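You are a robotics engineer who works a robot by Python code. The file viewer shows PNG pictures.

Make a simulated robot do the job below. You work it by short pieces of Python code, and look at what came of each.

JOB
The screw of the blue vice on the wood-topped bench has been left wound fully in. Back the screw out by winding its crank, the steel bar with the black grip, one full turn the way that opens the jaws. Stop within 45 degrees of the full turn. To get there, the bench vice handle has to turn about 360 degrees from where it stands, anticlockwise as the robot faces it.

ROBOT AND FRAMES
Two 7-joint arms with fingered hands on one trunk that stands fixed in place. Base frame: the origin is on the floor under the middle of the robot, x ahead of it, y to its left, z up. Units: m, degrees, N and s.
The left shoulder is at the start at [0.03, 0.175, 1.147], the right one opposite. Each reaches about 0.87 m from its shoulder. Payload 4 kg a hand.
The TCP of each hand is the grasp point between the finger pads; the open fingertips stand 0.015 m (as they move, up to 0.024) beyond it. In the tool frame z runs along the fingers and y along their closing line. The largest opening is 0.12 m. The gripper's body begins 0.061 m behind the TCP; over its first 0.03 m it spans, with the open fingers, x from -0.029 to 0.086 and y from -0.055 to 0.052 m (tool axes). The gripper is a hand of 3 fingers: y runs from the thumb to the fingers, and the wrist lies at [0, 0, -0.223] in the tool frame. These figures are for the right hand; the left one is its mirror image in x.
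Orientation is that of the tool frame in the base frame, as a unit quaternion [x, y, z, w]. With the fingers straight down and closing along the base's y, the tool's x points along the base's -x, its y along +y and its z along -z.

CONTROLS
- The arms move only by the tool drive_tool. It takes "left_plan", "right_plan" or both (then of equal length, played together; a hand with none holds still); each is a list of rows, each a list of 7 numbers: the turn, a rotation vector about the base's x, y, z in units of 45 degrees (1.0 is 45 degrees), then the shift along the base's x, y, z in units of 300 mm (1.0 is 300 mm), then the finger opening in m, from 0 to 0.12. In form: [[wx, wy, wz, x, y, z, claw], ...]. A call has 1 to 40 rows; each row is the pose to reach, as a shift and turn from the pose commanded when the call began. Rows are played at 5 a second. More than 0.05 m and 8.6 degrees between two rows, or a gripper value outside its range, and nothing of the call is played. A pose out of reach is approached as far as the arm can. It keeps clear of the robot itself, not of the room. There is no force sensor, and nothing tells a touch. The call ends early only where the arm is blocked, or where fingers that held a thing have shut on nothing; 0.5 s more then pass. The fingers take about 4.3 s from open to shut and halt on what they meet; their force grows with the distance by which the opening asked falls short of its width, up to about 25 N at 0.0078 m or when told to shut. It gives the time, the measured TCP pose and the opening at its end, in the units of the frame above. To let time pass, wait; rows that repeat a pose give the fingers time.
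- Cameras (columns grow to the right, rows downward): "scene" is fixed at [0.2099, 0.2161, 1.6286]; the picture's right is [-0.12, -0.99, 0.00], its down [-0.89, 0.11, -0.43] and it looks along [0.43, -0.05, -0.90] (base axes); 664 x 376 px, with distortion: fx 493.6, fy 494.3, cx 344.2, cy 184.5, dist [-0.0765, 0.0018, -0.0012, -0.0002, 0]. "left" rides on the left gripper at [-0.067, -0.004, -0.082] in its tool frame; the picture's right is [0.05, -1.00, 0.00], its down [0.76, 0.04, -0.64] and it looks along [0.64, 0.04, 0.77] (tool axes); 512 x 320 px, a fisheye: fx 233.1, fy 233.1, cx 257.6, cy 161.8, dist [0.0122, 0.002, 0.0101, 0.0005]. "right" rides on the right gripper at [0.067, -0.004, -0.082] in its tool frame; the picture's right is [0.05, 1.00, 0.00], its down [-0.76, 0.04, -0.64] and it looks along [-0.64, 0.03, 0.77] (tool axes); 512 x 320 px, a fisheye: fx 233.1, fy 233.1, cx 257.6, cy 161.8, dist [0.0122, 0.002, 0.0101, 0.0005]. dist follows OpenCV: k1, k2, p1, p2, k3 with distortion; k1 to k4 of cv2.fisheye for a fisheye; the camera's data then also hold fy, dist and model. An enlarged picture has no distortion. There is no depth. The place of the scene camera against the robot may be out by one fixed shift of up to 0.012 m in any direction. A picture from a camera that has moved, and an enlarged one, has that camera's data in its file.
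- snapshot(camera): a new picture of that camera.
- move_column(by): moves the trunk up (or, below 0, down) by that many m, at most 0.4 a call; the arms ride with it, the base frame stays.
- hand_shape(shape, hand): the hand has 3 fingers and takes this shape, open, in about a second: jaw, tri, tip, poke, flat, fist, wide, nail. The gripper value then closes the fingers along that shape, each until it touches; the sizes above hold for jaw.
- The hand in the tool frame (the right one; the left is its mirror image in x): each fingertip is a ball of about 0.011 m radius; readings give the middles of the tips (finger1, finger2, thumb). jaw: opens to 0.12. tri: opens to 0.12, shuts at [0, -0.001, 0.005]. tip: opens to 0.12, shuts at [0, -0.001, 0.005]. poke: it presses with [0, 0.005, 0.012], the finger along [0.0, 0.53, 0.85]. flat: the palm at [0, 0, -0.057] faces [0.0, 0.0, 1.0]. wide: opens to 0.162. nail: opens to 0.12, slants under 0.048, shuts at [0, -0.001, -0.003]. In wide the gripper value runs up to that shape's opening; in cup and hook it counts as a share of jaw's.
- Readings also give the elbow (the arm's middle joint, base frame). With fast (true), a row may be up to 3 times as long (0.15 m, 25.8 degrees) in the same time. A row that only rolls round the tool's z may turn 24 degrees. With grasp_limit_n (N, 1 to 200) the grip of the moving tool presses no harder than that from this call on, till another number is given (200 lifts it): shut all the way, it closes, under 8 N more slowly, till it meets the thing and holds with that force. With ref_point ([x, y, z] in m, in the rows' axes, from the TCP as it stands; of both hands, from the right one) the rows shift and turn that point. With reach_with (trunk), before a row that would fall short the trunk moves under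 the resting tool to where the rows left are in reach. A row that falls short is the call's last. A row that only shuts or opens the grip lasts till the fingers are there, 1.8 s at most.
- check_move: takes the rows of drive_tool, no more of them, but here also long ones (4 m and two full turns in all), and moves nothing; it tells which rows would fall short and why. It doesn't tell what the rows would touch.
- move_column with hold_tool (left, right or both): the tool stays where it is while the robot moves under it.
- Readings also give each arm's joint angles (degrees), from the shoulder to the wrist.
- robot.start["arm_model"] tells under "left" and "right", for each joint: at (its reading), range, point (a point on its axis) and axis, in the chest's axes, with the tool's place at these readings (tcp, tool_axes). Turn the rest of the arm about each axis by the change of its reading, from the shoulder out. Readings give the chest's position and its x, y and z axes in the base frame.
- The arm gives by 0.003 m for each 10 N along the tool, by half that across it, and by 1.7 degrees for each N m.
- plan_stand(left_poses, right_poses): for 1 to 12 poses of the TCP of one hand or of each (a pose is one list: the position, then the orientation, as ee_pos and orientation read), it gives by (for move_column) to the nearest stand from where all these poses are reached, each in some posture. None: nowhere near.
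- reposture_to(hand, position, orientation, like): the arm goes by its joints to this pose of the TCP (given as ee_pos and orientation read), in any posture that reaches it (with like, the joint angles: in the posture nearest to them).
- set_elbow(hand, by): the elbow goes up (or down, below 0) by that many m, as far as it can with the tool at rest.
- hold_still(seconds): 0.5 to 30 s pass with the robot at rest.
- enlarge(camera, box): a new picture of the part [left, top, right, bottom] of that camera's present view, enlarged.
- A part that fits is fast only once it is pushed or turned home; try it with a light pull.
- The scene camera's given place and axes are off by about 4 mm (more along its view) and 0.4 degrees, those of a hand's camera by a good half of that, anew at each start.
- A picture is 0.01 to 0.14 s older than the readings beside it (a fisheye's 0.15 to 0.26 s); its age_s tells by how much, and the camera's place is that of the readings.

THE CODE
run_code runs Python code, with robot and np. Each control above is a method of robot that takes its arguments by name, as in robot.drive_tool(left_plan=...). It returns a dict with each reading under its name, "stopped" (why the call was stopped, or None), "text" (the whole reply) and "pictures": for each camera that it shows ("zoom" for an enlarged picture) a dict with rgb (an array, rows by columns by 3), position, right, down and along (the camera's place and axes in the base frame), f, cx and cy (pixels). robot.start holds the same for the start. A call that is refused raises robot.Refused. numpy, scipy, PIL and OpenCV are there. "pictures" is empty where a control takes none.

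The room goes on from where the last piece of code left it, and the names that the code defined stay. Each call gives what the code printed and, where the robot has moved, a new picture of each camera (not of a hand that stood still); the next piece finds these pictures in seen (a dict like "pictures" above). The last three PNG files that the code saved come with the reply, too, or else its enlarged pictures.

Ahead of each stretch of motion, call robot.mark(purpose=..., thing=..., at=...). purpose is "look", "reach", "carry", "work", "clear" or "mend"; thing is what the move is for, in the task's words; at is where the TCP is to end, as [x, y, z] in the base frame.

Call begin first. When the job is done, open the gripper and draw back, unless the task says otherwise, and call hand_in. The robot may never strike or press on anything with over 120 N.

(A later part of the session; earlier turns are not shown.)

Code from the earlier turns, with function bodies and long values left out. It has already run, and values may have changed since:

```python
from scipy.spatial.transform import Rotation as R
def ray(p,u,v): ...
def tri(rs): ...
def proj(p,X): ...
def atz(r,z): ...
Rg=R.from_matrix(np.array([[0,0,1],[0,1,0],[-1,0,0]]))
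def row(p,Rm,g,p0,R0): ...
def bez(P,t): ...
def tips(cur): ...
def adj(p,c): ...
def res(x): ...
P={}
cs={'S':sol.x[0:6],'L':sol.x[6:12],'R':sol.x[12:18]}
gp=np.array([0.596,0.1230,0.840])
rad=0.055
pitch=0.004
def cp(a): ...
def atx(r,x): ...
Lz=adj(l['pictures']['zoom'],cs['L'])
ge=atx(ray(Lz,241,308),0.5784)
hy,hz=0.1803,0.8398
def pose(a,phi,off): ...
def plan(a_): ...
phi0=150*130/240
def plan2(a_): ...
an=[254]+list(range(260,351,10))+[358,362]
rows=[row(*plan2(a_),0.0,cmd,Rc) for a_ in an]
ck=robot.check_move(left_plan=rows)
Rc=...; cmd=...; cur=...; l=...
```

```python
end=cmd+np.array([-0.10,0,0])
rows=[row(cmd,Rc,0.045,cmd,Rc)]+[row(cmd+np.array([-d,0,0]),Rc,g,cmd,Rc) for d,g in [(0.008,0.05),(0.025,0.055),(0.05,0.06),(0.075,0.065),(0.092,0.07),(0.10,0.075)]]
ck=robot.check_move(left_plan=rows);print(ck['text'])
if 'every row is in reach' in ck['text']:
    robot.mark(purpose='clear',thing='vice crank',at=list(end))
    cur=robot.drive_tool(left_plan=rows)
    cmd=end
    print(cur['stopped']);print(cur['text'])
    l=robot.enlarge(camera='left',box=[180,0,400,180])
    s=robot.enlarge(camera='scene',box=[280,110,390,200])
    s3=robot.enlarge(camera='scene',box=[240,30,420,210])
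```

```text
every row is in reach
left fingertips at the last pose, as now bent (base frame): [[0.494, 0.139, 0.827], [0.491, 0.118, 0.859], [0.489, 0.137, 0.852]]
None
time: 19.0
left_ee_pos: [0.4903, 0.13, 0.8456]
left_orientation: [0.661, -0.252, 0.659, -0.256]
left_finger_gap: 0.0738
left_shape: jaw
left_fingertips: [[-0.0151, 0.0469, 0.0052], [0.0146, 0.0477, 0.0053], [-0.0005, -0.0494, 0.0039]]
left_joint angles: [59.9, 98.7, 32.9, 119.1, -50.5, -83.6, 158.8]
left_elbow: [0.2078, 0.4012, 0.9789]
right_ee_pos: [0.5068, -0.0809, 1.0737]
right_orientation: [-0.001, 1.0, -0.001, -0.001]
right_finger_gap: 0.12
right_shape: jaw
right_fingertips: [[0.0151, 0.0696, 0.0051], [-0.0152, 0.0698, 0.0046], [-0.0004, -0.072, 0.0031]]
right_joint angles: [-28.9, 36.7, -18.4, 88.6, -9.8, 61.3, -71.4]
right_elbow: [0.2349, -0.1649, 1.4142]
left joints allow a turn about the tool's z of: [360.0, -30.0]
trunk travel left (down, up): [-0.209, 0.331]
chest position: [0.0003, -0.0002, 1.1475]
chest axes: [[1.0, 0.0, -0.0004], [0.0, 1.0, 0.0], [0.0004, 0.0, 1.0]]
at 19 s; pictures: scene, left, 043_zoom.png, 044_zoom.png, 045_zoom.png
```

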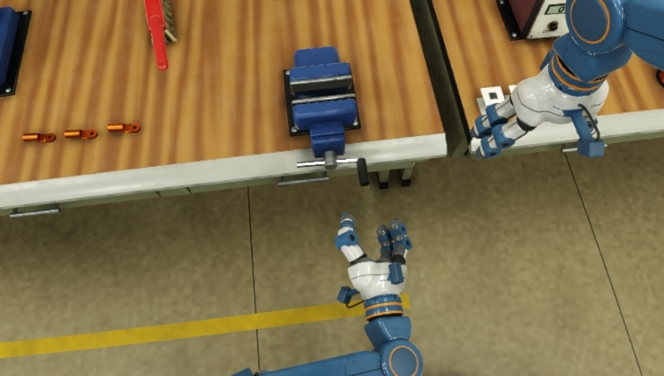

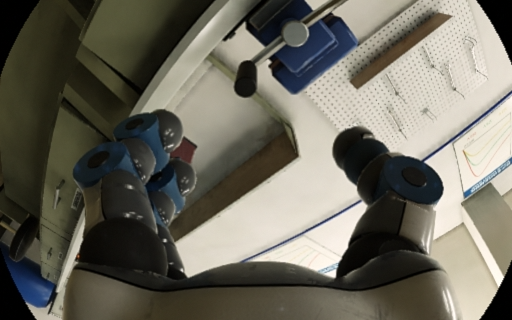

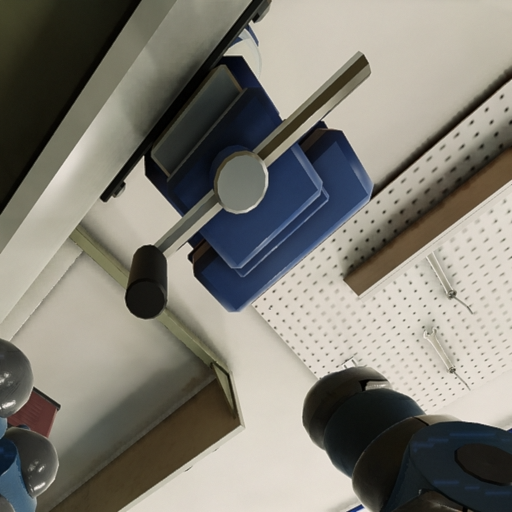

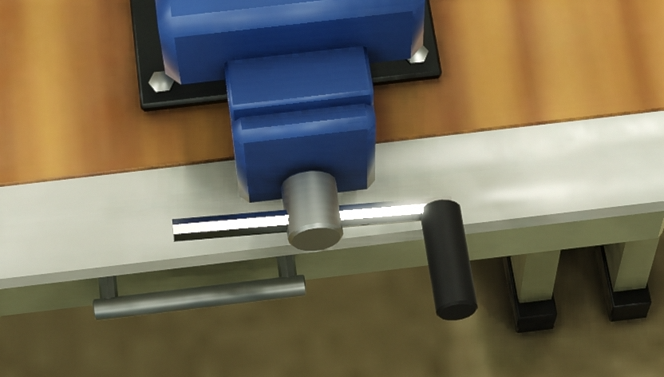

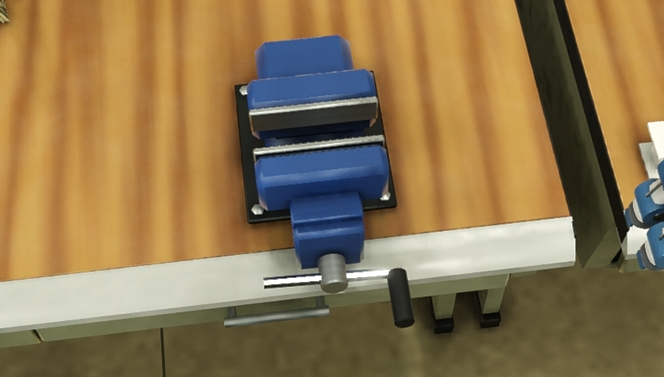

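```python
Lz=adj(l['pictures']['zoom'],cs['L']);Sz=adj(s['pictures']['zoom'],cs['S'])
g,_=tri([ray(Lz,146,299),ray(Sz,457,311)]);h,_=tri([ray(Lz,242,184),ray(Sz,316,238)])
print(g,h,'turn',360+np.degrees(np.arctan2(g[2]-h[2],h[1]-g[1])),'screw travel',P['hub'][0]-h[0])
```

```text
[0.5729 0.1256 0.8384] [0.6124 0.1802 0.8428] turn 355.3852304959519 screw travel 0.007525987374035981
at 19 s; pictures: none, as the robot has not moved
```

Request:
hand_in()

```text
Handed in.
```

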